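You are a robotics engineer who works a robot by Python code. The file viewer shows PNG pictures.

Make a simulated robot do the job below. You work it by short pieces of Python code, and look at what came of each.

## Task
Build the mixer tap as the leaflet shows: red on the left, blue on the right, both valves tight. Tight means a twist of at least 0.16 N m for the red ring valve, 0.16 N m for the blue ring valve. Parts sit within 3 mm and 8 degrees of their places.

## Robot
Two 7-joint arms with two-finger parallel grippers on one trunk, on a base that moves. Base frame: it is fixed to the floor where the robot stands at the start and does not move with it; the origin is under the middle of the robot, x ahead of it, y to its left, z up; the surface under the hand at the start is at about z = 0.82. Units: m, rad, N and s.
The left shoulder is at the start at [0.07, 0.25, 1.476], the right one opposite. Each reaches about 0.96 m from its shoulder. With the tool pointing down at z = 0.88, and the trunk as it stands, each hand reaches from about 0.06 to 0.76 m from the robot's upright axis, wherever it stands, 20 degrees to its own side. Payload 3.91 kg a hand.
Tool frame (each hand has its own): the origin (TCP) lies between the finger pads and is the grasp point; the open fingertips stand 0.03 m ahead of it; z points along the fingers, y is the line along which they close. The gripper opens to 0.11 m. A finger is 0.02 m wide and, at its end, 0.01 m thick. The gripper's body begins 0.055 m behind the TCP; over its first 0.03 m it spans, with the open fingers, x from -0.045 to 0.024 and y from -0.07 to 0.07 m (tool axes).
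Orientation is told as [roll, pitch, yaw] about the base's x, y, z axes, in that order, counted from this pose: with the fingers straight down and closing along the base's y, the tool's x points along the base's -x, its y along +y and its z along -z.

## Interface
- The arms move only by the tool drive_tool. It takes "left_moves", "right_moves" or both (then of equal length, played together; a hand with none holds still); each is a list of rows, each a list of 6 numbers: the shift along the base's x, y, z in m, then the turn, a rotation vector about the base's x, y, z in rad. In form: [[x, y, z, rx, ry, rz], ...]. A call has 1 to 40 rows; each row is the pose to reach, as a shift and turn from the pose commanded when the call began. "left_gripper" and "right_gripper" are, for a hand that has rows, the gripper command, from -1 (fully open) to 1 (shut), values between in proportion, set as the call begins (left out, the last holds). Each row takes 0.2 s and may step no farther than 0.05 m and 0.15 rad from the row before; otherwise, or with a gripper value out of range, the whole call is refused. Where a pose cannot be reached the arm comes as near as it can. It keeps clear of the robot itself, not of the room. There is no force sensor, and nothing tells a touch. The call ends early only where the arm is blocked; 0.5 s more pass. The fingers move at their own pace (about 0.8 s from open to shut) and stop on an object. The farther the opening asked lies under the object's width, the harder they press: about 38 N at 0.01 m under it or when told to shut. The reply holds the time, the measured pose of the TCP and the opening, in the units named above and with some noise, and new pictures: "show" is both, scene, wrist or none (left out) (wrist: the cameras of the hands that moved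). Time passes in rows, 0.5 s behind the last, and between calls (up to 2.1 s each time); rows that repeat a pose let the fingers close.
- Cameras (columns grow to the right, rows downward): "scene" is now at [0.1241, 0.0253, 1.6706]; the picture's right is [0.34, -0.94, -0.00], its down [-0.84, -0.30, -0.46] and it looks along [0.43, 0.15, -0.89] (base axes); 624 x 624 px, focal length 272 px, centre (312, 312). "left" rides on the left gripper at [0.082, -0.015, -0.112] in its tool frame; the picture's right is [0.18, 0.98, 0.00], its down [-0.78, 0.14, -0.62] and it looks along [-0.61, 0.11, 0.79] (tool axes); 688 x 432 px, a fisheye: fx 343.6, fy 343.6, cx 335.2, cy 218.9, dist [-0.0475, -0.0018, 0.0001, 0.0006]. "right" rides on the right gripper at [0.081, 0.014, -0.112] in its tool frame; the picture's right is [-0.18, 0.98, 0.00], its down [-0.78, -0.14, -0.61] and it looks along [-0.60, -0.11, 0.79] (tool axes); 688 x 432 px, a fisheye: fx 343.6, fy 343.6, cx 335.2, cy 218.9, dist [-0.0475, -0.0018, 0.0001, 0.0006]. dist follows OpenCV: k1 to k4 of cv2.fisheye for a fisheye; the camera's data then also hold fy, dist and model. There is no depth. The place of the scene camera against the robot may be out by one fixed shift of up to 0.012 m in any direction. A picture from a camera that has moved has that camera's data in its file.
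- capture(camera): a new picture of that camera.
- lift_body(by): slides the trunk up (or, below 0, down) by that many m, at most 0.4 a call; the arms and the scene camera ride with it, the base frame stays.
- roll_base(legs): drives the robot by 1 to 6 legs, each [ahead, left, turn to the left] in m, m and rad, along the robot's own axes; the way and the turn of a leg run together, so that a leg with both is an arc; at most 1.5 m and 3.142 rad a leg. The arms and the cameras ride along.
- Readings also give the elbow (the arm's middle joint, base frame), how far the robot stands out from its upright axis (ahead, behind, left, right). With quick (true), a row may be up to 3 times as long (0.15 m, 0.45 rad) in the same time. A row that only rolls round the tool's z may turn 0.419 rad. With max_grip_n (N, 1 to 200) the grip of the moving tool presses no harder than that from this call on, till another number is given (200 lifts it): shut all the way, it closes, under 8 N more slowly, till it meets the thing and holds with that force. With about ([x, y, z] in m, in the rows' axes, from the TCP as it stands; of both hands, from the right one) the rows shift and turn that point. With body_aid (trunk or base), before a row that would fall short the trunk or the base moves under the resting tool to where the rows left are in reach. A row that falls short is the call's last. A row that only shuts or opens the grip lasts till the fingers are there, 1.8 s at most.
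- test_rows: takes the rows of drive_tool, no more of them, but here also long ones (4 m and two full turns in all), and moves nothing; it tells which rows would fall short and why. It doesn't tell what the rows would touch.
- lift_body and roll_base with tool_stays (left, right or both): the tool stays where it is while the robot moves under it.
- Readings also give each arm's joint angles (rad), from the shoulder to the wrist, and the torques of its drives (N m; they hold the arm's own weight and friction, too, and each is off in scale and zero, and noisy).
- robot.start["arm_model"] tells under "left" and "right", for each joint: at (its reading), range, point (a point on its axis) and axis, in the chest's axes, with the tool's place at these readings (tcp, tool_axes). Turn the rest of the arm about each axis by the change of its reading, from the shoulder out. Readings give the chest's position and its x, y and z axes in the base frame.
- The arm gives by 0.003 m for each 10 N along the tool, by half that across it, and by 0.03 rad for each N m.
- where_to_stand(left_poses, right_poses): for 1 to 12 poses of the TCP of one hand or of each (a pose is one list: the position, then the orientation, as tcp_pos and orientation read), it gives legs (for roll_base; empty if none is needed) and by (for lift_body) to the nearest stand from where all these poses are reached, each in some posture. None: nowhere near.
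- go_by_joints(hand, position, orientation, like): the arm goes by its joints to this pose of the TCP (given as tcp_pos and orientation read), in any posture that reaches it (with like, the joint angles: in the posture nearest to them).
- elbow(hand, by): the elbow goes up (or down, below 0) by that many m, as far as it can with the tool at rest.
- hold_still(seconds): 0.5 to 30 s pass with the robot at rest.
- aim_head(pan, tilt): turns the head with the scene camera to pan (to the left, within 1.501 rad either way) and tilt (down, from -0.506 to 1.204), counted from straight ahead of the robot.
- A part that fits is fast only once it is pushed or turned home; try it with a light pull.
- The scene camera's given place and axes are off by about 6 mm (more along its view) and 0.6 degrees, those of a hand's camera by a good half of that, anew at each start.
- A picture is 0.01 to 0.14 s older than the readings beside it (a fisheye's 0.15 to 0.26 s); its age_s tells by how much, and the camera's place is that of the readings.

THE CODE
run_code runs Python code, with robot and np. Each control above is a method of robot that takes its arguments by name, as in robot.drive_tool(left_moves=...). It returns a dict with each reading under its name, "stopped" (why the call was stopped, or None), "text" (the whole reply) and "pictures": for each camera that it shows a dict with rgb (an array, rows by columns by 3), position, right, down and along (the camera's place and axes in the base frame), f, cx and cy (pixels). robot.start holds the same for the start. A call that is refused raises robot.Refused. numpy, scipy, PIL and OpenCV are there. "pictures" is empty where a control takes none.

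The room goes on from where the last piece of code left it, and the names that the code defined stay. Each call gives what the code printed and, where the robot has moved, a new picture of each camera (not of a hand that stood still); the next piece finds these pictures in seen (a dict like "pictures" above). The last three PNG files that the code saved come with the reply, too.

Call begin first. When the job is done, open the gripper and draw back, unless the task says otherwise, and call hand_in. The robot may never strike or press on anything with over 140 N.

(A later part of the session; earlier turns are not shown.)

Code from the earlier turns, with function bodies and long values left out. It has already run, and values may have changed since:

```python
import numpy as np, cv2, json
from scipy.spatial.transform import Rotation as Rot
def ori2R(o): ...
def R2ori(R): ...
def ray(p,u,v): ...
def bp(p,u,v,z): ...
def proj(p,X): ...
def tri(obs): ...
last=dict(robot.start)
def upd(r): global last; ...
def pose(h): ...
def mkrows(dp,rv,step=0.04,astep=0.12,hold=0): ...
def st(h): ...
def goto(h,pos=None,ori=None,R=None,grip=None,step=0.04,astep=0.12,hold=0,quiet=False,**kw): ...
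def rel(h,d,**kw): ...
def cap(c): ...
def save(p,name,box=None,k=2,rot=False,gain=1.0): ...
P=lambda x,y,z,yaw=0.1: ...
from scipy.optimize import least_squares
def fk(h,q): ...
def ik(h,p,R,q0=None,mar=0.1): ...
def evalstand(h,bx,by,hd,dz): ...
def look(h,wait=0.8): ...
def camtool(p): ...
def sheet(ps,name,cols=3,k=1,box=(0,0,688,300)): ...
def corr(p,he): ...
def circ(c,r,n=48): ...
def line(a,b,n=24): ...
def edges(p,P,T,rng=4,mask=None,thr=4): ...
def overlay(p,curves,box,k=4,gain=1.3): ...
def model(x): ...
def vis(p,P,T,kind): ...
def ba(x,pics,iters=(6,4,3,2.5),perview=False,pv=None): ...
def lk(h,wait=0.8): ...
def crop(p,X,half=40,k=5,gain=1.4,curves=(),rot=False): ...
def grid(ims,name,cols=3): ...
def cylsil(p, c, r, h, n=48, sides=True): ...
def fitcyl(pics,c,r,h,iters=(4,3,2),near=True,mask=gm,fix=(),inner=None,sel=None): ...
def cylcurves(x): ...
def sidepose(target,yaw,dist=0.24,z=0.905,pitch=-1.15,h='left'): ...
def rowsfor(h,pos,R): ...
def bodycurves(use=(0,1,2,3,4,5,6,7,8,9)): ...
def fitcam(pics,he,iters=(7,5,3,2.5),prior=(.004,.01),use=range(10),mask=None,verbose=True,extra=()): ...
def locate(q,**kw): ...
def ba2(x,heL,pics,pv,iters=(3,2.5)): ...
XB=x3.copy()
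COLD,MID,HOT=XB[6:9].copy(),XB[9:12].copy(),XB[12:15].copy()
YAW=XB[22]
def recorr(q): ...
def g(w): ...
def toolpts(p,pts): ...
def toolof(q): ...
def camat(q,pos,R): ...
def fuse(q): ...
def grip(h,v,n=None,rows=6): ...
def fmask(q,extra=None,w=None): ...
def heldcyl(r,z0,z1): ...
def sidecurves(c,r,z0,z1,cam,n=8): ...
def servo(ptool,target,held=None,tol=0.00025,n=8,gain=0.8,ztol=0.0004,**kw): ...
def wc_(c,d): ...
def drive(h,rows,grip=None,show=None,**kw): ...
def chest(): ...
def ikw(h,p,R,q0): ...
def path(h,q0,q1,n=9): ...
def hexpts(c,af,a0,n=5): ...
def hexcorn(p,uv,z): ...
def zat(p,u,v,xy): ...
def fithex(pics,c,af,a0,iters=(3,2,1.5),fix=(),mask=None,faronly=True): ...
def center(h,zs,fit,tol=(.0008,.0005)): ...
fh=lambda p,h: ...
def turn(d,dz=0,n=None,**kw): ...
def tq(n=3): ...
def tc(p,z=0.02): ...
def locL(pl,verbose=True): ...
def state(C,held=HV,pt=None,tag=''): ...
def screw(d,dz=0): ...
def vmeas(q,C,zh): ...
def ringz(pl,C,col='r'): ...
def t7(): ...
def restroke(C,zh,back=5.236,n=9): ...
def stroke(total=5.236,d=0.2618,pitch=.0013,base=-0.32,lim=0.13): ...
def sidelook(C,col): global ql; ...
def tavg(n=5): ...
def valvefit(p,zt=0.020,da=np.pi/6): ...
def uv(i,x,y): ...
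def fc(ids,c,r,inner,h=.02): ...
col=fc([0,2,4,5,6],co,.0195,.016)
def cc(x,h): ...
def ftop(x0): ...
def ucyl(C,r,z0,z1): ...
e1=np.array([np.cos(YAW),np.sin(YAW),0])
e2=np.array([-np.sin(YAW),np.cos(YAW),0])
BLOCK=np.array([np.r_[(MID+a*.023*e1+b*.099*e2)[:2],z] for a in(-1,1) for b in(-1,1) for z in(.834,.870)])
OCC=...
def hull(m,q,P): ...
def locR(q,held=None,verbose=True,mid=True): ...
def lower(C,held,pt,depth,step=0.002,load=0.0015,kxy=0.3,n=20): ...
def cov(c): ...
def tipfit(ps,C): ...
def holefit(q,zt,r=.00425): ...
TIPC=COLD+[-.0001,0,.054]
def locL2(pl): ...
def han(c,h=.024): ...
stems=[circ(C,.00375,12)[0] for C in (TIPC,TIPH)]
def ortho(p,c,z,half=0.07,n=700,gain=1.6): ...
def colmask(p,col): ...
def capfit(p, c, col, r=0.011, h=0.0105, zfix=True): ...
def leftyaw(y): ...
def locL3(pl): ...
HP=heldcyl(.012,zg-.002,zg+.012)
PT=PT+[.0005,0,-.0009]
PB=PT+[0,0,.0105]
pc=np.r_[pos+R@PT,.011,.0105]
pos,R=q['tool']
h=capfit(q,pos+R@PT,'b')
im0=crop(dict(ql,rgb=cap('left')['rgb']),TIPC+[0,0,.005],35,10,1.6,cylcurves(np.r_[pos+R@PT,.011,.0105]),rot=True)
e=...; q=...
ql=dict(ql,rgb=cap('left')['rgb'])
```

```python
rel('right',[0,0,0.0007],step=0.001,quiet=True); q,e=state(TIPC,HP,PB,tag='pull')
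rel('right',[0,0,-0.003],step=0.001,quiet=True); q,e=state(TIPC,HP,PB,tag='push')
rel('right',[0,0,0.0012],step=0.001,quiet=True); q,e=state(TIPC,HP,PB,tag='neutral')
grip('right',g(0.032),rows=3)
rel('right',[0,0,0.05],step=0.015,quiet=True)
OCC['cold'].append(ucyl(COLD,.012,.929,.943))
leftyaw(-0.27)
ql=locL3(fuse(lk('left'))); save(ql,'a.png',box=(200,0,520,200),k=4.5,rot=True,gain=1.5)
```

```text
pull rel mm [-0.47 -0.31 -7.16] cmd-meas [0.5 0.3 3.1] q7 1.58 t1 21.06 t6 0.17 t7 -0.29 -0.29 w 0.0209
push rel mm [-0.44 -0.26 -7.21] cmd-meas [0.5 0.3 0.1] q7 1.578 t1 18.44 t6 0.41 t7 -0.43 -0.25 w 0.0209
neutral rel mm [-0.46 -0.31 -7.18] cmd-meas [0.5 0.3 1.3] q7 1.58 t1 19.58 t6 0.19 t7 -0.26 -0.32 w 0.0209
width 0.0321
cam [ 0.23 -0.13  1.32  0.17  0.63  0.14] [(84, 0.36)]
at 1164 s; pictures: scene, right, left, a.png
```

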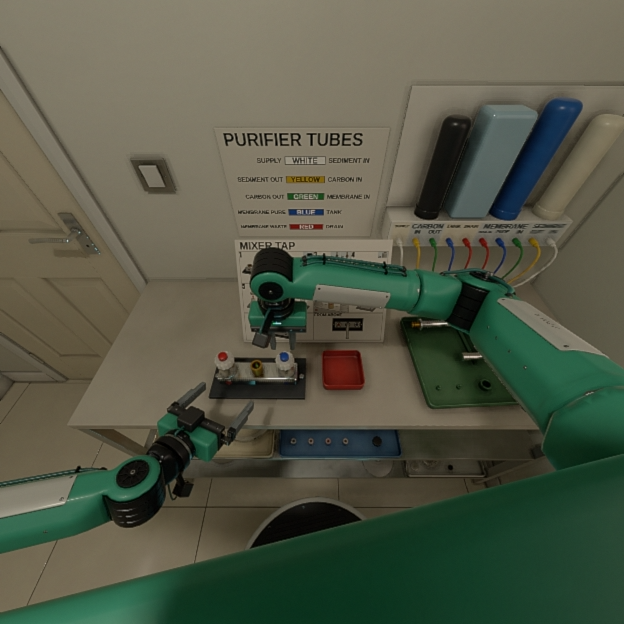

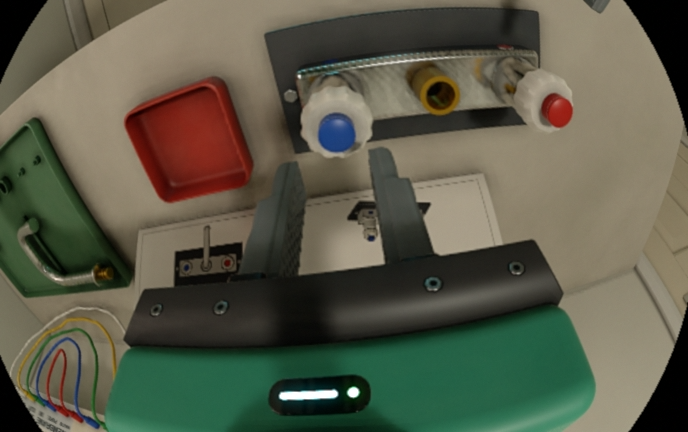

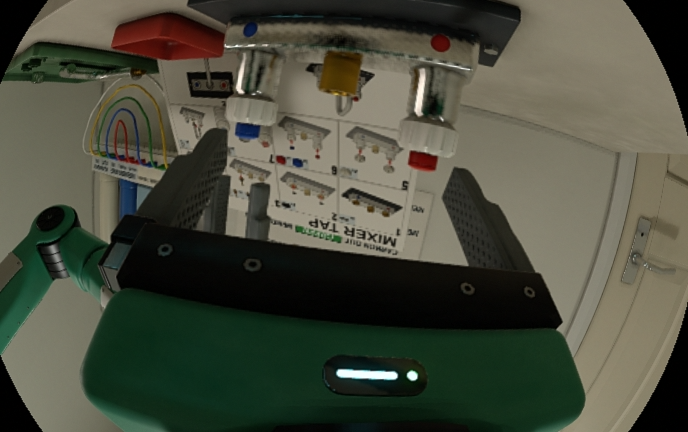

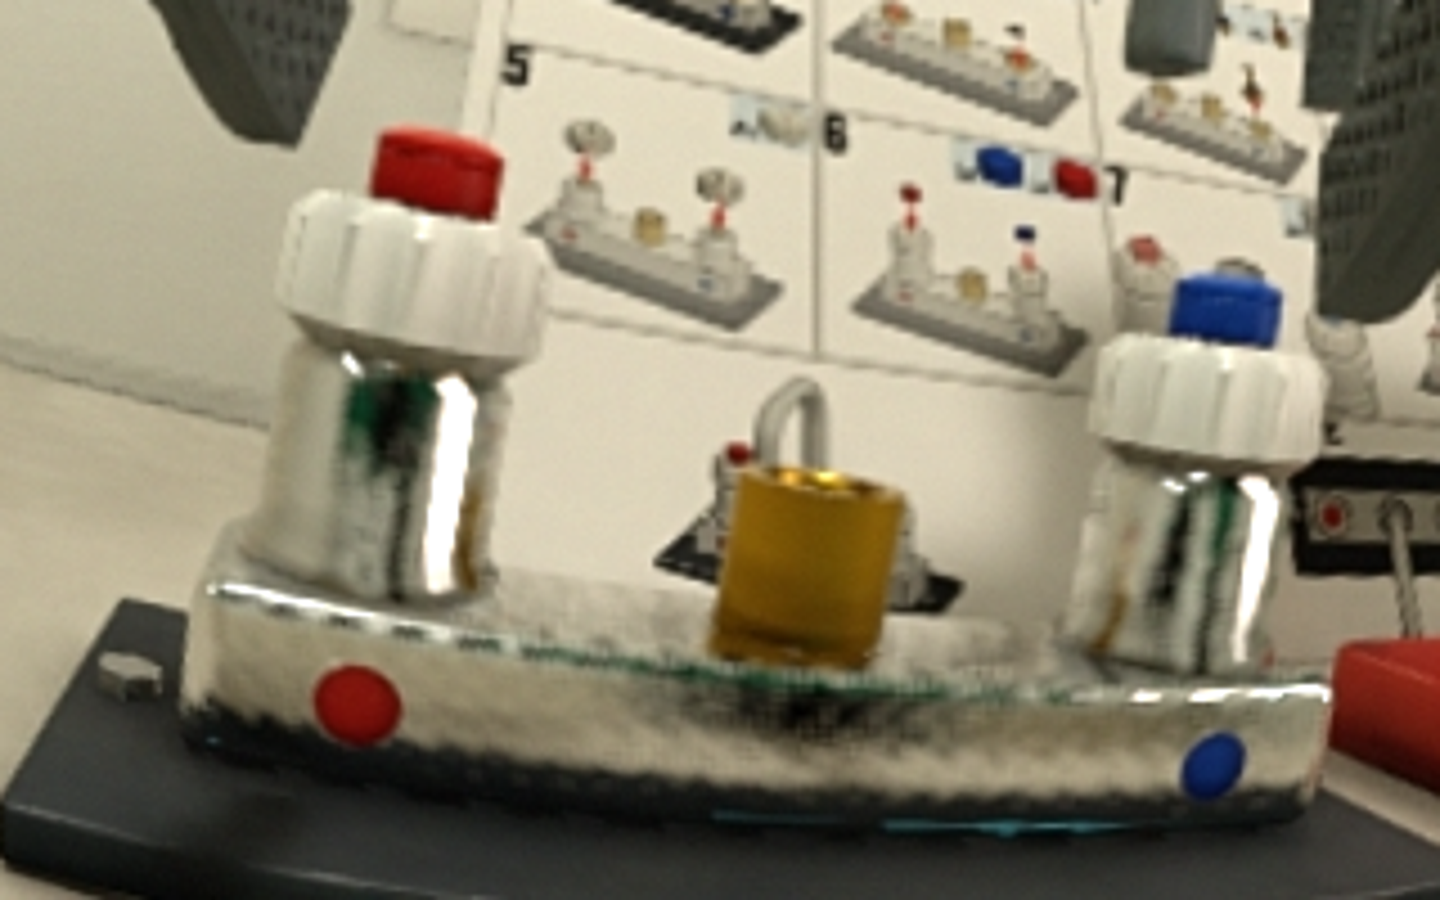

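```python
Y2=YAW+np.pi/2
goto('right',[0.49,0.15,1.0],quiet=True,grip=g(0.054))
goto('right',[col[0],col[1],0.95],[0,0,Y2],quiet=True); print(last['right_elbow'],last['right_joint angles'])
goto('right',[col[0],col[1],0.897],step=0.015,quiet=True)
p,h=center(col.copy(),[0.882,0.867,0.867,0.867,0.867],ftop(col))
im0=crop(p,h[:3],70,5,1.6,cc(h,.027))
grip('right',1,12,7); pg=fuse(lk('right',0.5)); zg=pg['tool'][0][2]-col[2]; print(zg)
grid([im0,crop(pg,h[:3],70,5,1.6)],'a.png',2)
```

```text
[0.272, -0.276, 1.285] [0.784, 1.55, -1.201, 1.339, 1.663, -1.161, -1.599]
fit mm [ 612.02 -268.37  853.06   19.09   20.     15.21] res [(76, 0.11)]
offset tool [-0.25  0.4 ] z 0.8954 ori [0.002 0.002 1.663]
fit mm [ 612.27 -268.01  853.06   19.09   20.     15.28] res [(76, 0.14)]
offset tool [-0.35  0.61] z 0.8806 ori [0.002 0.002 1.664]
fit mm [ 612.41 -267.96  853.06   19.09   20.     15.29] res [(76, 0.14)]
offset tool [ 0.34 -0.02] z 0.8655 ori [0.002 0.001 1.664]
width 0.0385
0.01335168534042519
at 1179 s; pictures: scene, right, a.png
```

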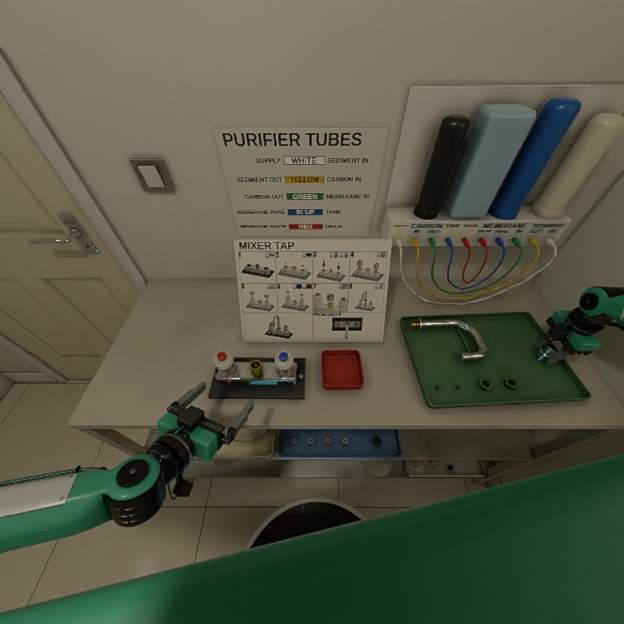

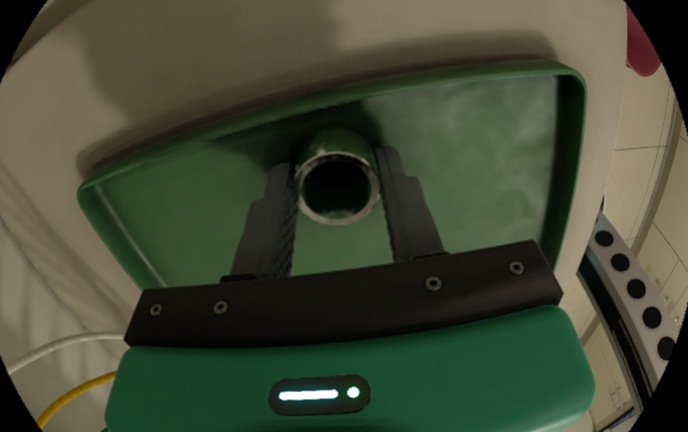

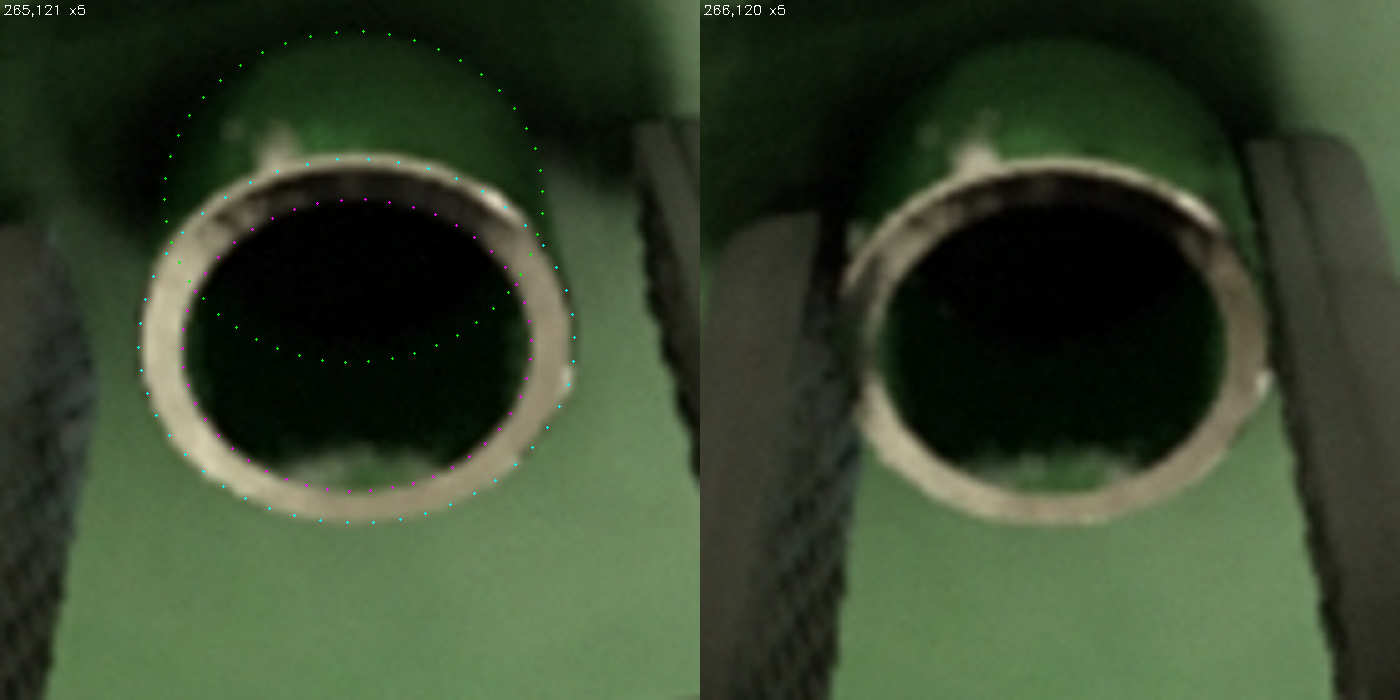

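```python
rel('right',[0,0,0.015],step=0.005,quiet=True)
rel('right',[-0.01,0.01,0.125],step=0.03,quiet=True)
goto('right',[0.49,0.15,1.015],quiet=True)
HK=heldcyl(.020,zg-.001,zg+.029); LM=[]
for pos,o in [((.49,.53,1.02),(0,0,Y2)),((.51,.53,1.02),(0,0,0.1)),((.50,.55,1.02),(0,0,-0.7)),((.50,.50,1.02),(0,0,0.8))]:
    goto('right',pos,o,quiet=True); LM.append(locR(fuse(lk('right')),HK))
def capedge(ps,C):
    ms=[]
    x=np.r_[C+[0,0,.0572],.011]
    for rng in(3,2,2):
        obs=[]
        for p in ps:
            pos,R=p['tool']; P,T=circ(x[:3],x[3]); e,nn,ok=edges(p,P,T,rng,fmask(p,pos+HK@R.T)); ok&=vis(p,P,T,'o'); obs.append((e[ok],nn[ok],ok))
        f=lambda z: np.concatenate([((proj(p,circ(z[:3],z[3])[0][o[2]])-o[0])*o[1]).sum(1) for p,o in zip(ps,obs)])
        x=least_squares(f,x,loss='soft_l1',f_scale=.4,x_scale=1e-3).x
    print((x-np.r_[C,0])*1000,[len(o[0]) for o in obs],np.median(np.abs(f(x)))); return x
cH=capedge(LM,HOT); cC=capedge(LM,COLD)
sheet(LM,'a.png',cols=2,k=1.1,box=(0,0,688,280))
```

```text
cam [-0.92 -0.79  1.82  0.11  3.21  2.88] [(123, 0.11)]
cam [-0.28 -0.73  0.25  0.41 -0.33 -0.72] [(135, 0.09)]
cam [-0.01  0.08  0.56  2.31 -0.75 -2.32] [(129, 0.09)]
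cam [ 0.07 -0.21  1.04 -1.18  0.73  0.78] [(153, 0.06)]
[-0.1064  0.0316 56.75   10.8196] [8, 26, 36, 25] 0.09730004303913023
[-0.0067 -0.0006 57.4853 10.763 ] [21, 25, 15, 29] 0.17850900877672476
at 1200 s; pictures: scene, right, a.png
```

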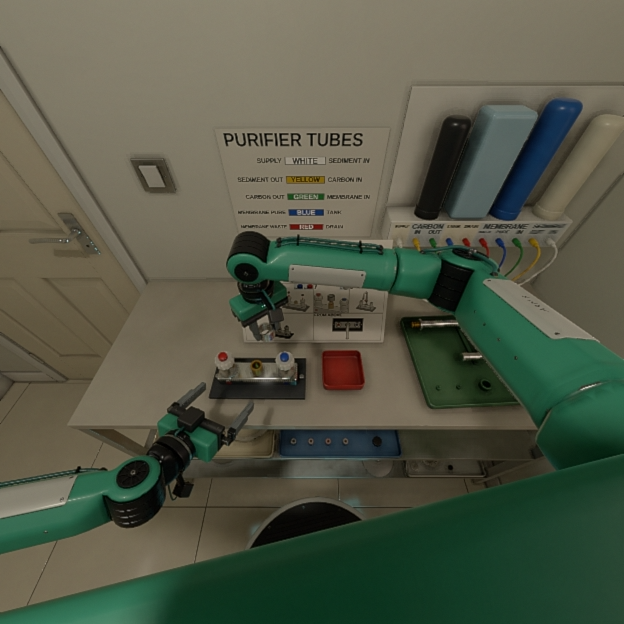

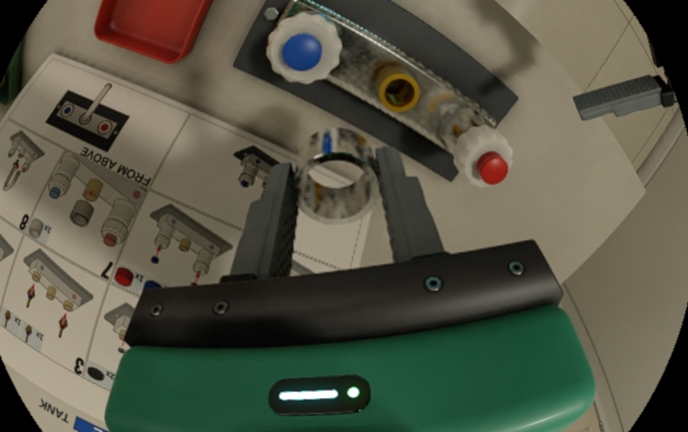

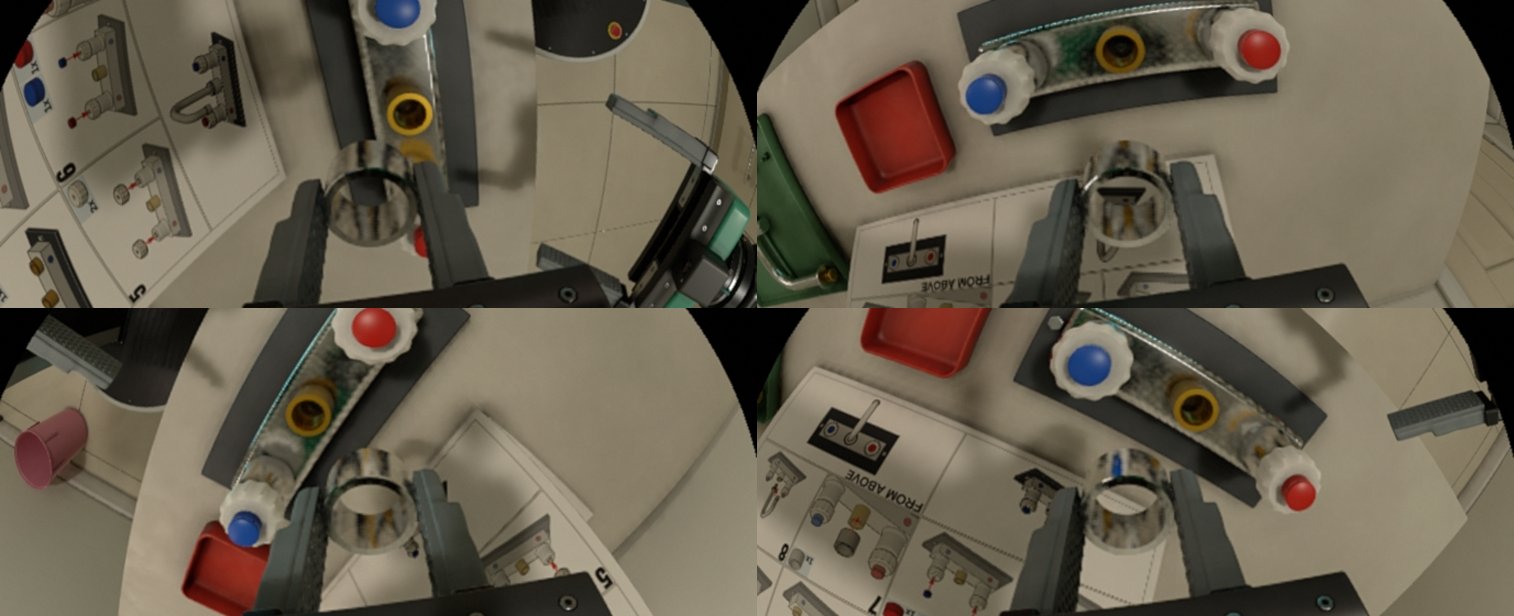

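```python
USEMID=[True]
def locR(q,held=None,verbose=True,mid=None):
    mid=USEMID[0] if mid is None else mid
    pos,R=toolof(q); m0=fmask(q,None)
    if held is not None:
        for hh in (held if isinstance(held,list) else [held]): hull(m0,q,pos+hh@R.T)
    m0=cv2.dilate(m0,np.ones((3,3),np.uint8)); m=m0.copy()
    for k in OCC.values():
        for P in k: hull(m,q,P)
    lp,lR=pose('left')
    for sy in(-1,1): hull(m,q,lp+np.array([[sx*.014,sy*d,z] for sx in(-1,1) for d in(.053,.075) for z in(-.06,.033)])@lR.T)
    m=cv2.dilate(m,np.ones((3,3),np.uint8))
    mb=m.copy(); hull(mb,q,BLOCK); hull(mb,q,ucyl(MID,.02,.869,.898))
    cvs=model(XB); ex=[]
    def add(P,T,k,mm):
        u=np.round(proj(q,P)).astype(int); ok=mm[np.clip(u[:,1],0,431),np.clip(u[:,0],0,687)]==0
        if ok.sum(): ex.append((P[ok],T[ok],k))
    if mid:
        for i in ((2,3) if mid is True else (3,)): add(*cvs[i],m)
    for i in (6,7,8,9):
        P,T,k=cvs[i]; add(*line(P[0]-(P[1]-P[0])*1.2,P[-1]+(P[1]-P[0])*1.2,40),k,mb)
    for c in(cH,cC): add(*circ(c[:3],c[3]),'o',m0)
    r=locate(q,mask=m0,use=(),extra=ex,verbose=verbose); r['tool']=toolof(r); return r
goto('right',MID+[0,0,0.11],[0,0,0.85],quiet=True)
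q=locR(fuse(lk('right')),HK); pos,R=q['tool']
for qq in (pg,q):
    ps_,Rs=toolof(qq); h=fitcyl([qq],ps_+Rs@[0,-.0004,zg],col[3],.027,near=False,inner=.0153,fix=(2,3,4),mask=fmask(qq),iters=(3,2,2)); t=Rs.T@(h[:3]-ps_); print('collar in tool',t*1000)
    if qq is pg: KT=t
KB=KT+[0,0,.027]
goto('right',MID+[0,0,0.06],step=0.015,quiet=True)
q=servo(KB,MID+[0,0,.003],HK,tol=.0004,ztol=.001,n=6,gain=0.7)
ql=dict(ql,rgb=cap('left')['rgb']); pos,R=q['tool']; kc=np.r_[pos+R@KT,.0193,.027]
grid([crop(q,pos+R@KT,70,5,1.6,cylcurves(kc)+[circ(MID,.0149)[0]]),crop(ql,MID+[0,0,.01],35,10,1.6,cylcurves(kc)+[circ(MID,.0149)[0]],rot=True)],'a.png',2)
```

```text
cam [0.12 0.03 0.22 0.91 0.   0.28] [(115, 0.07)]
fit mm [ 612.8  -267.62  853.06   19.09   27.     15.36] res [(57, 0.12)]
collar in tool [-0.1372 -0.402  13.3523]
fit mm [464.79 529.91 990.06  19.09  27.    15.44] res [(48, 0.17)]
collar in tool [-0.0342 -0.4849 13.3514]
0 err mm [  0.28  -0.44 -14.58] ori [0.002 0.006 0.846]
1 err mm [-0.27  0.29 -4.72] ori [0.003 0.006 0.846]
2 err mm [ 0.04  0.11 -1.78] ori [0.002 0.006 0.846]
3 err mm [-0.76 -0.1  -0.75] ori [0.002 0.006 0.846]
4 err mm [ 0.46 -0.07 -0.68] ori [0.002 0.006 0.846]
5 err mm [-0.45  0.72  0.32] ori [0.002 0.006 0.845]
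at 1210 s; pictures: scene, right, a.png
```

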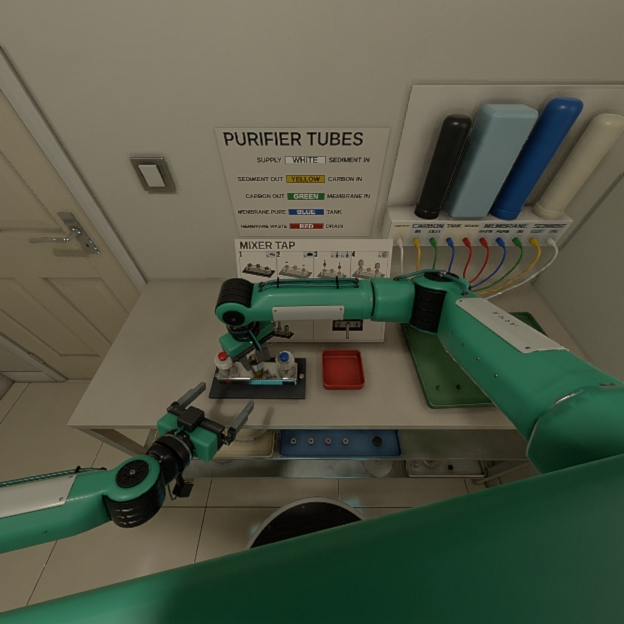

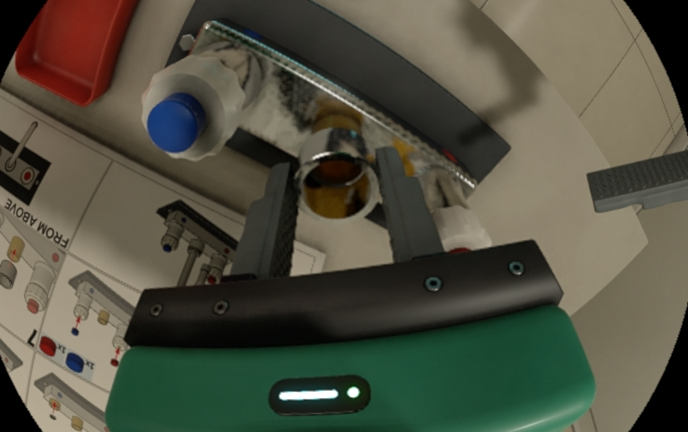

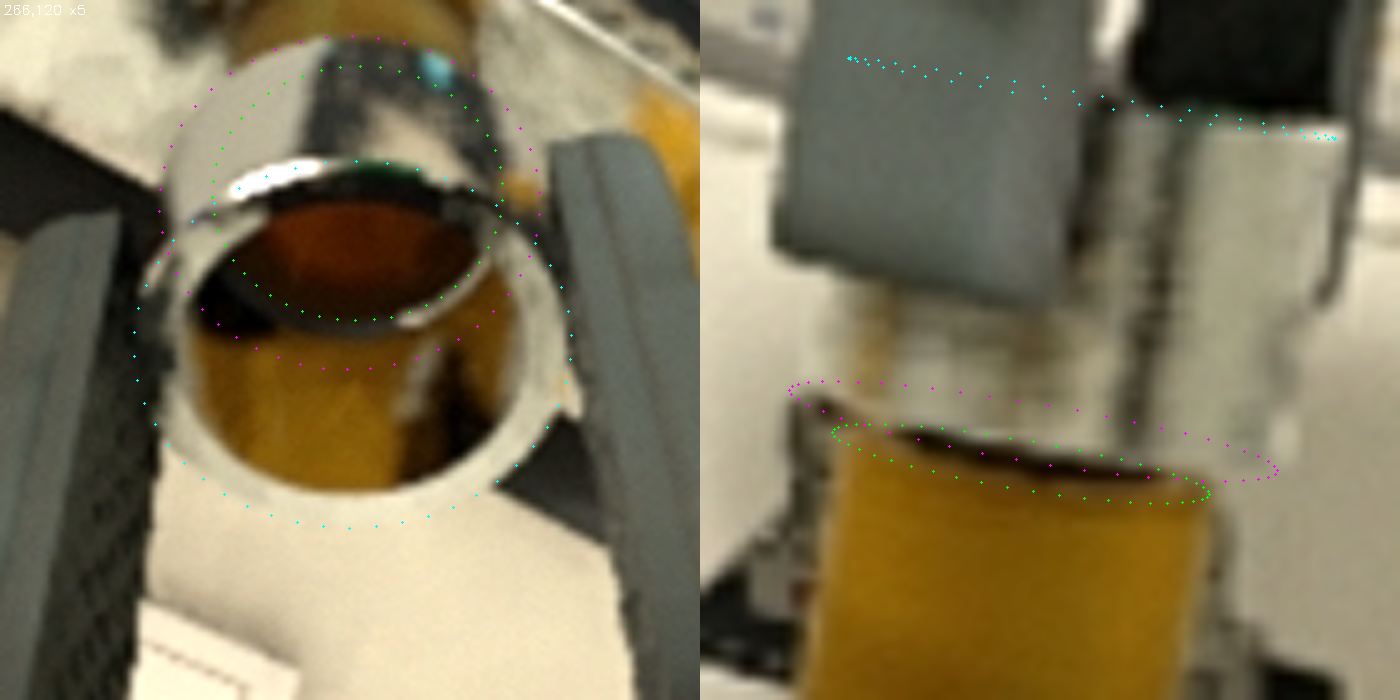

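```python
USEMID[0]=False
q=servo(KB,MID+[0,0,.0012],HK,tol=.0003,ztol=.001,n=7,gain=0.5)
q,e=lower(MID,HK,KB,-0.03,step=0.002,load=0.002,n=18)
ql=dict(ql,rgb=cap('left')['rgb']); pos,R=q['tool']; kc=np.r_[pos+R@KT,.0193,.027]
grid([crop(q,pos+R@KT,70,5,1.6),crop(ql,MID+[0,0,-.008],35,10,1.6,[circ(MID,.0149)[0]],rot=True)],'a.png',2)
```

```text
0 err mm [-0.42  0.67 -1.53] ori [0.002 0.006 0.845]
1 err mm [-0.07  0.52 -0.53] ori [0.002 0.005 0.846]
2 err mm [-0.1   0.55 -0.54] ori [0.002 0.006 0.846]
3 err mm [-0.42 -0.22 -0.01] ori [0.002 0.005 0.846]
4 err mm [-0.45 -0.23 -0.02] ori [0.002 0.006 0.846]
5 err mm [-0.19 -0.33  0.01] ori [0.002 0.005 0.846]
6 err mm [ 0.06 -0.46  0.03] ori [0.002 0.005 0.846]
 rel mm [-0.05  0.46  1.18] cmd-meas [-0.8 -0.4  1.4] q7 0.855 t1 20.23 t6 0.13 t7 -0.26 -0.35 w 0.0385
 rel mm [-0.36 -0.32 -0.9 ] cmd-meas [-0.4  0.2  1.5] q7 0.855 t1 20.15 t6 0.11 t7 -0.42 -0.25 w 0.0385
 rel mm [ 0.08 -0.15 -2.47] cmd-meas [-0.8  0.2  1. ] q7 0.853 t1 18.84 t6 0.05 t7 -0.3 -0.38 w 0.0385
 rel mm [-0.09 -0.09 -4.  ] cmd-meas [-0.7  0.1  0.6] q7 0.853 t1 19.35 t6 0.09 t7 -0.3 -0.42 w 0.0385
 rel mm [-0.52  0.19 -6.34] cmd-meas [-0.1 -0.1  0.9] q7 0.853 t1 20.04 t6 0.16 t7 -0.26 -0.27 w 0.0385
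 rel mm [-0.43  0.25 -8.99] cmd-meas [-0.1 -0.3  1.6] q7 0.852 t1 19.53 t6 0.23 t7 -0.27 -0.38 w 0.0385
 rel mm [  0.62  -0.29 -10.47] cmd-meas [-1.   0.2  1. ] q7 0.846 t1 19.83 t6 0.01 t7 -0.33 -0.37 w 0.0385
 rel mm [  0.31  -0.2  -11.41] cmd-meas [-0.9  0.2 -0. ] q7 0.846 t1 20.18 t6 0.1 t7 -0.29 -0.34 w 0.0385
 rel mm [ -0.05  -0.05 -13.96] cmd-meas [-0.6  0.1  0.5] q7 0.85 t1 20.02 t6 0.1 t7 -0.37 -0.31 w 0.0385
 rel mm [ -0.66   0.23 -16.42] cmd-meas [ 0.1 -0.1  1. ] q7 0.85 t1 20.24 t6 0.11 t7 -0.33 -0.29 w 0.0385
 rel mm [ -0.61   0.24 -18.51] cmd-meas [ 0.2 -0.2  1.1] q7 0.85 t1 19.62 t6 0.12 t7 -0.22 -0.39 w 0.0385
 rel mm [ -0.41  -0.15 -20.44] cmd-meas [0.2 0.1 1. ] q7 0.848 t1 19.79 t6 -0.01 t7 -0.29 -0.31 w 0.0385
 rel mm [  0.16   0.17 -22.38] cmd-meas [-0.3 -0.2  0.9] q7 0.845 t1 19.77 t6 0.02 t7 -0.38 -0.25 w 0.0385
 rel mm [  0.56  -0.37 -24.35] cmd-meas [-0.8  0.3  0.9] q7 0.841 t1 20.23 t6 -0.13 t7 -0.41 -0.37 w 0.0385
 rel mm [  0.33  -0.46 -26.46] cmd-meas [-0.7  0.5  1. ] q7 0.841 t1 20.08 t6 0.09 t7 -0.4 -0.22 w 0.0385
 rel mm [ -0.05  -0.24 -27.4 ] cmd-meas [-0.4  0.4 -0. ] q7 0.841 t1 20.2 t6 0.08 t7 -0.37 -0.35 w 0.0385
 rel mm [  0.23  -0.02 -28.1 ] cmd-meas [-0.6  0.3 -1.3] q7 0.841 t1 17.65 t6 0.25 t7 -0.27 -0.22 w 0.0385
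at 1239 s; pictures: scene, right, a.png
```

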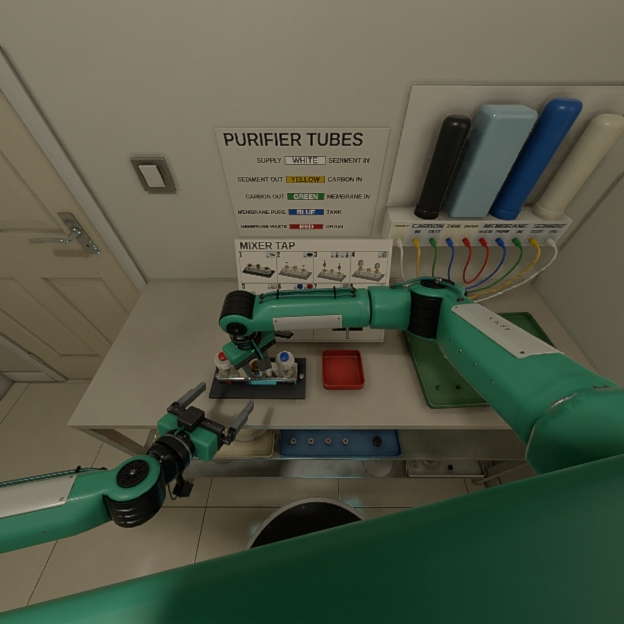

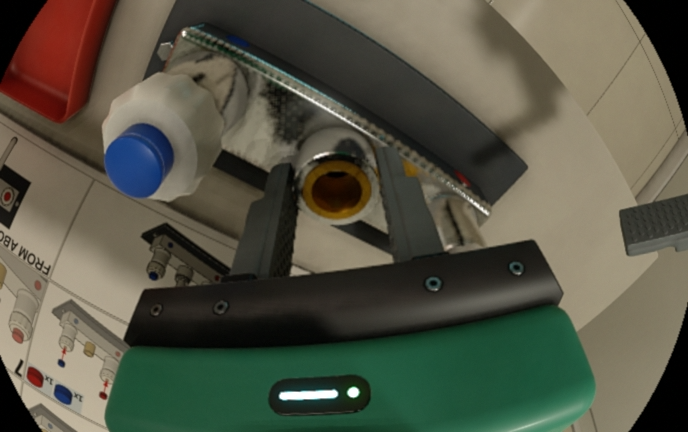

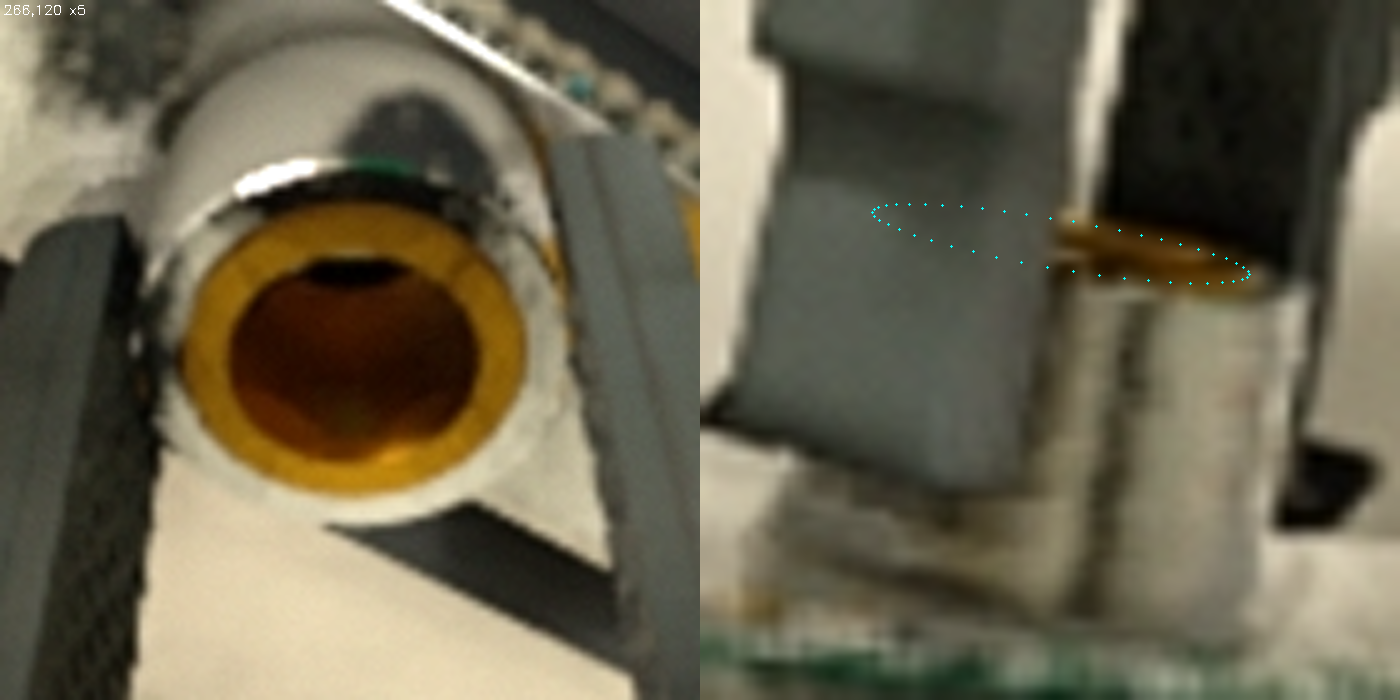

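```python
grip('right',1,25,3)
for dz in(-.002,-.002,0.006,0.001,0.001):
    rel('right',[0,0,dz],step=0.001,quiet=True); q,e=state(MID,HK,KB,tag=dz)
rel('right',[0,0,-0.003],step=0.001,quiet=True); q,e=state(MID,HK,KB)
grip('right',g(0.05),rows=3)
rel('right',[0,0,0.095],step=0.02,quiet=True)
goto('right',[0.52,0.15,1.0],[0,0,YAW],quiet=True,grip=-1)
SP=[]
for pos,o in [((.64,0.0,1.0),(0,0,YAW)),((.70,0.05,.95),(0,0,YAW)),((.66,0.03,.97),(0,0,YAW-1.2)),((.62,0.0,.97),(0,0,YAW+1.4)),((.60,-0.02,.95),(0,0,YAW))]:
    r=goto('right',pos,o,quiet=True); print(last['right_elbow'],last['right_joint angles'])
    if r['stopped']: break
    SP.append(fuse(lk('right')))
grid([ortho(k,(0.65,0.01),0.843,half=.13,n=780) for k in (SP[0],SP[2])],'a.png',2)
sheet([SP[1],SP[2],SP[3],SP[4]],'b.png',cols=2,k=1.3,box=(0,0,688,290))
```

```text
width 0.038
-0.002 rel mm [  0.35   0.18 -28.18] cmd-meas [-0.7  0.1 -3.3] q7 0.834 t1 15.61 t6 0.6 t7 -0.28 -0.23 w 0.038
-0.002 rel mm [  0.52   0.41 -28.95] cmd-meas [-0.9 -0.1 -4.5] q7 0.833 t1 14.28 t6 0.71 t7 -0.41 -0.32 w 0.038
0.006 rel mm [  0.08   0.22 -28.86] cmd-meas [-0.4  0.   1.4] q7 0.838 t1 20.09 t6 0.09 t7 -0.29 -0.29 w 0.038
0.001 rel mm [ -0.15   0.38 -27.63] cmd-meas [-0.2 -0.1  1.2] q7 0.84 t1 19.76 t6 0.06 t7 -0.32 -0.38 w 0.038
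0.001 rel mm [ -0.18   0.35 -26.71] cmd-meas [-0.2 -0.1  1.3] q7 0.84 t1 18.86 t6 0.1 t7 -0.2 -0.27 w 0.038
 rel mm [ -0.12  -0.11 -28.89] cmd-meas [-0.2  0.4  0.5] q7 0.838 t1 17.75 t6 0.24 t7 -0.37 -0.24 w 0.038
width 0.0501
[0.3504, -0.2258, 1.2396] [1.051, 1.29, -1.23, 1.73, 1.405, -1.433, 0.634]
[0.41, -0.1702, 1.2056] [1.066, 1.066, -1.272, 1.487, 1.342, -1.403, 0.611]
[0.3743, -0.2042, 1.2159] [1.023, 1.19, -1.218, 1.658, 1.356, -1.428, 1.855]
[0.3441, -0.2353, 1.2434] [1.007, 1.316, -1.271, 1.772, 1.382, -1.356, -0.744]
[0.3244, -0.2441, 1.2469] [0.929, 1.367, -1.262, 1.799, 1.374, -1.285, 0.641]
at 1272 s; pictures: scene, right, a.png, b.png
```

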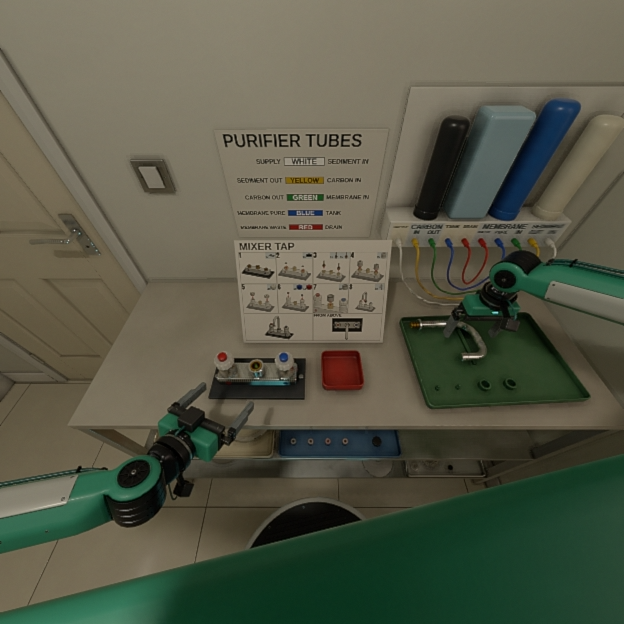

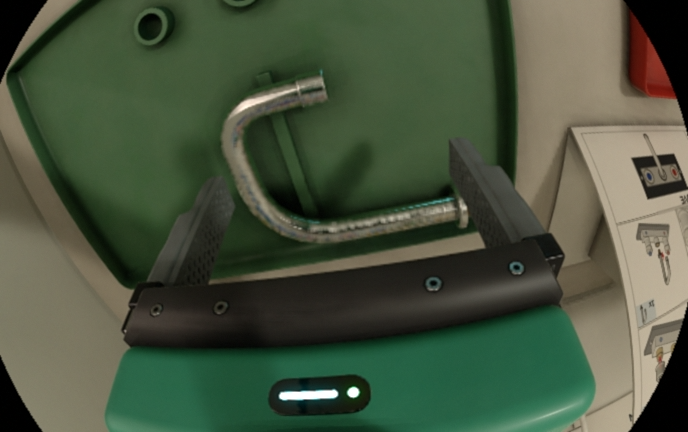

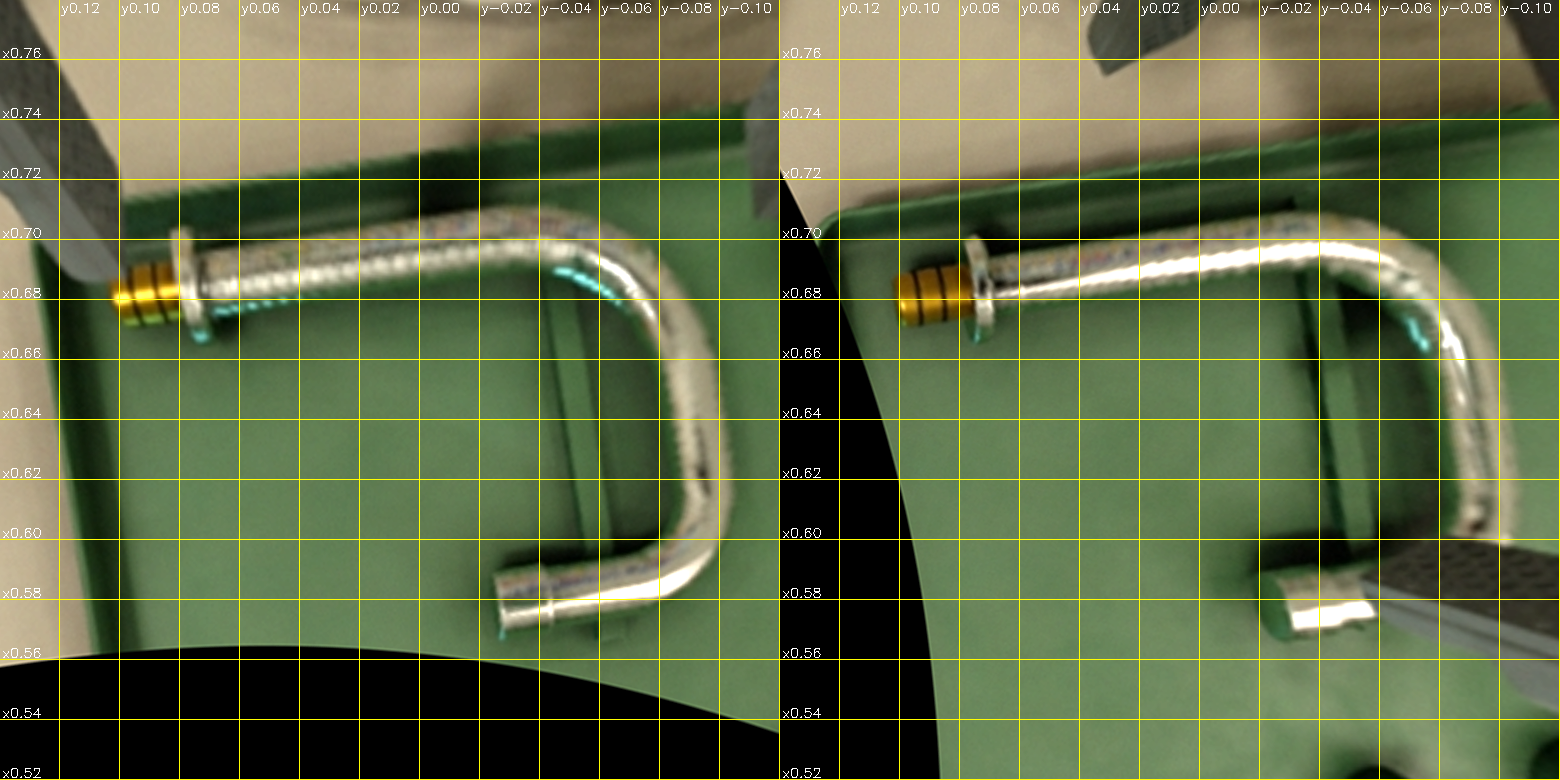

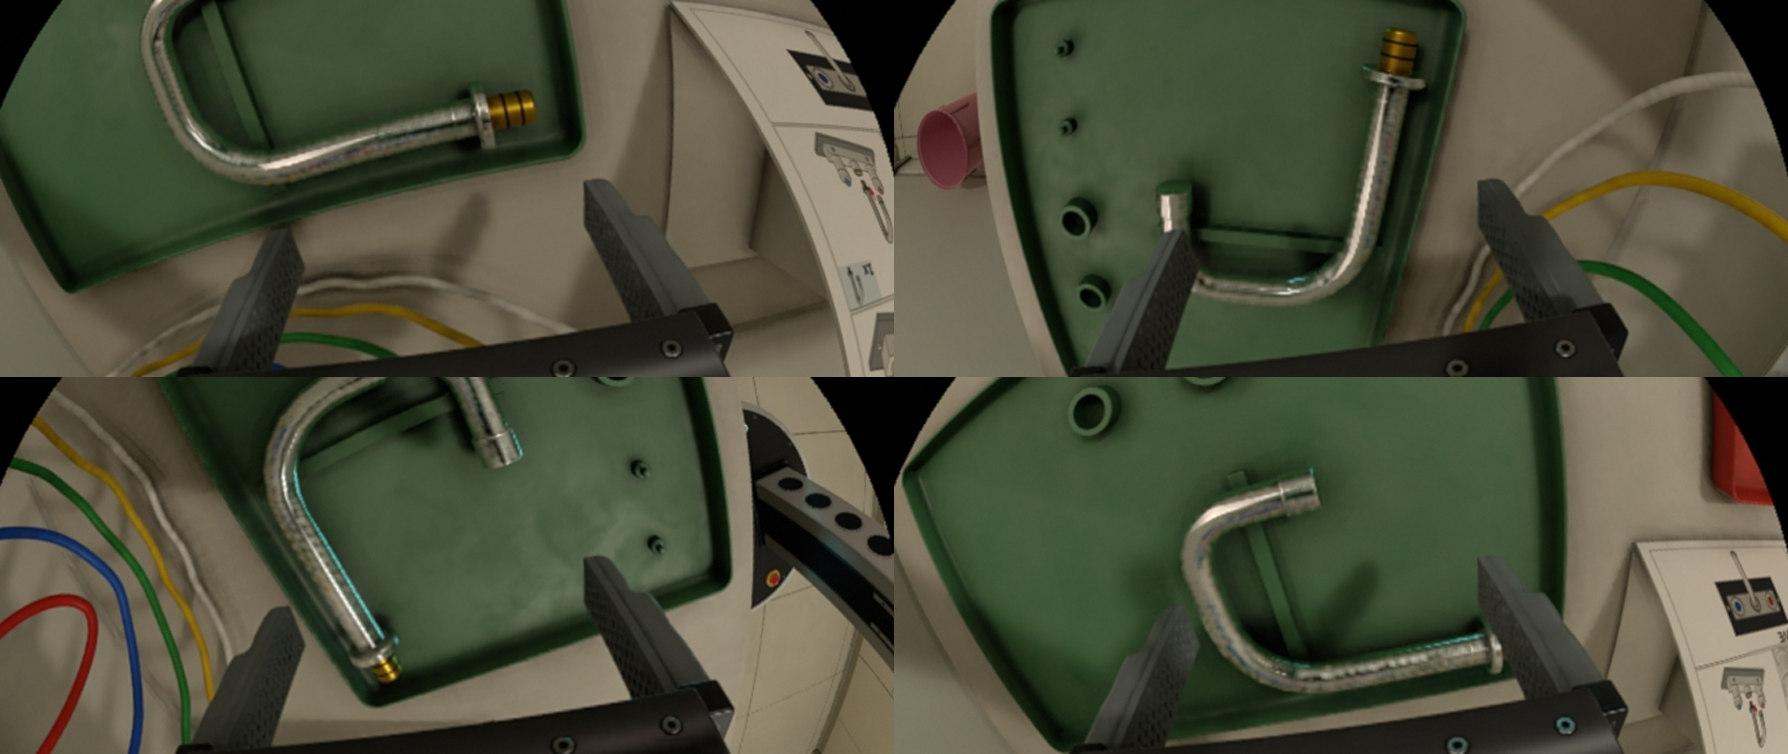

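```python
def frame(z,x):
    z=np.array(z,float);z/=np.linalg.norm(z);x=np.array(x,float);x-=z*(x@z);x/=np.linalg.norm(x); return np.stack([x,np.cross(z,x),z],1)
sy=0.143; a0=np.array([-np.sin(sy),np.cos(sy),0]); b0=np.array([-np.cos(sy),-np.sin(sy),0]); n0=np.array([0,0,-1.])
S0=np.stack([a0,b0,n0],1); S1=np.stack([[0,0,-1.],-e1,-e2],1); print(np.linalg.det(S0),np.linalg.det(S1))
Qs=S1@S0.T
TIP0=np.array([.680,.102,.844]); TIP1=MID-[0,0,.022]
def grasp(th,hg):
    R=frame(np.sin(th)*a0+np.cos(th)*n0,a0); gp=TIP0-hg*a0; return gp-R[:,2]*0.016,R
th=np.radians(38); pG,RG=grasp(th,0.10); pF=TIP1+Qs@(pG-TIP0); RF=Qs@RG
print(pG,R2ori(RG),pF,R2ori(RF))
for q0 in ([0.9,1.2,-1.2,1.6,1.3,-1.0,-0.9],[0.5,1.0,-0.7,1.6,1.0,-1.0,-0.9]): print('pick',ikw('right',pG,RG,q0))
def ikb(h,p,R,b,q0):
    Q=Rot.from_euler('z',b[2]).as_matrix(); c=np.array([b[0],b[1],b[3]]); q,e=ik(h,Q.T@(np.array(p)-c),Q.T@R,np.array(q0,float)); return np.round(q,2),round(e,4),np.round(c+Q@fk(h,q)[2][3],2)
pO,RO=sidepose(MID,-0.45,0.27,z=0.915)
for b in [(-.04,.60,.1,1.31),(-.05,.70,.1,1.31),(-.06,.80,.1,1.31),(-.05,.70,.1,1.42),(-.06,.80,.1,1.42),(-.08,.85,-0.1,1.36)]:
    print(b)
    for q0 in ([1.0,0.5,-1.3,1.7,1.3,-1.6,0.0],[1.3,1.0,-1.7,1.9,2.0,-1.6,0.0]): print('  R',*ikb('right',pF,RF,b,q0))
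    print('  L',*ikb('left',pO,RO,b,last['left_joint angles']))
```

```text
-0.9999999999999999 -1.0
[ 0.6957 -0.0067  0.8566] [-0.      0.6632 -1.4278] [0.463  0.5424 0.983 ] [-0.     -0.9076 -1.4773]
pick (array([ 0.7383,  1.0398, -1.0349,  1.0223,  2.0469, -1.233 ,  1.3846]), np.float64(1.4749410654879975e-05))
pick (array([ 1.0581,  1.0793, -1.6173,  1.0224, -0.7537,  1.0944, -1.8704]), np.float64(5.373163670536475e-06))
(-0.04, 0.6, 0.1, 1.31)
  R [ 1.56  0.08 -2.14  1.54  1.53 -1.91  2.9 ] 0.0363 [0.45 0.38 1.3 ]
  R [ 1.56  0.08 -2.14  1.54  1.53 -1.91  2.9 ] 0.0363 [0.45 0.38 1.3 ]
  L [ 0.65  0.49 -1.68  2.18  2.64  1.22 -1.78] 0.0 [0.2  1.05 1.02]
(-0.05, 0.7, 0.1, 1.31)
  R [ 1.55  0.36 -2.11  1.75  1.35 -1.91  2.9 ] 0.0273 [0.43 0.37 1.29]
  R [ 1.55  0.36 -2.11  1.75  1.35 -1.91  2.9 ] 0.0273 [0.43 0.37 1.29]
  L [ 0.69  0.22 -1.71  2.    2.69  1.32 -1.79] 0.0 [0.23 1.05 1.01]
(-0.06, 0.8, 0.1, 1.31)
  R [ 1.55  0.6  -2.13  1.87  1.18 -1.91  2.9 ] 0.0064 [0.39 0.38 1.29]
  R [ 1.55  0.6  -2.13  1.87  1.18 -1.91  2.9 ] 0.0064 [0.39 0.38 1.29]
  L [ 0.65 -0.03 -1.67  1.76  2.71  1.32 -1.82] 0.0 [0.22 1.05 0.99]
(-0.05, 0.7, 0.1, 1.42)
  R [ 0.15 -0.23 -0.26  1.58 -1.13 -1.91  1.56] 0.0 [0.11 0.56 1.04]
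  R [ 1.25  0.35 -2.01  1.56  1.08 -1.91  2.9 ] 0.0175 [0.41 0.37 1.29]
  L [ 0.56  0.22 -1.74  1.74  2.5   1.13 -1.63] 0.0 [0.19 1.04 1.09]
(-0.06, 0.8, 0.1, 1.42)
  R [ 0.14 -0.01 -0.22  1.68 -0.93 -1.91  1.51] 0.0 [0.1  0.57 1.03]
  R [ 1.23  0.57 -1.99  1.68  0.93 -1.91  2.88] 0.0 [0.37 0.39 1.3 ]
  L [ 0.56 -0.03 -1.73  1.51  2.54  1.13 -1.64] 0.0 [0.19 1.04 1.08]
(-0.08, 0.85, -0.1, 1.36)
  R [ 1.35  0.45 -1.97  1.61  0.91 -1.91  2.66] 0.0 [0.3  0.4  1.27]
  R [ 1.35  0.45 -1.97  1.61  0.91 -1.91  2.66] 0.0 [0.3  0.4  1.27]
  L [ 0.65 -0.01 -1.64  1.6   2.65  1.32 -1.67] 0.0 [0.25 1.04 1.04]
at 1272 s; pictures: none, as the robot has not moved
```

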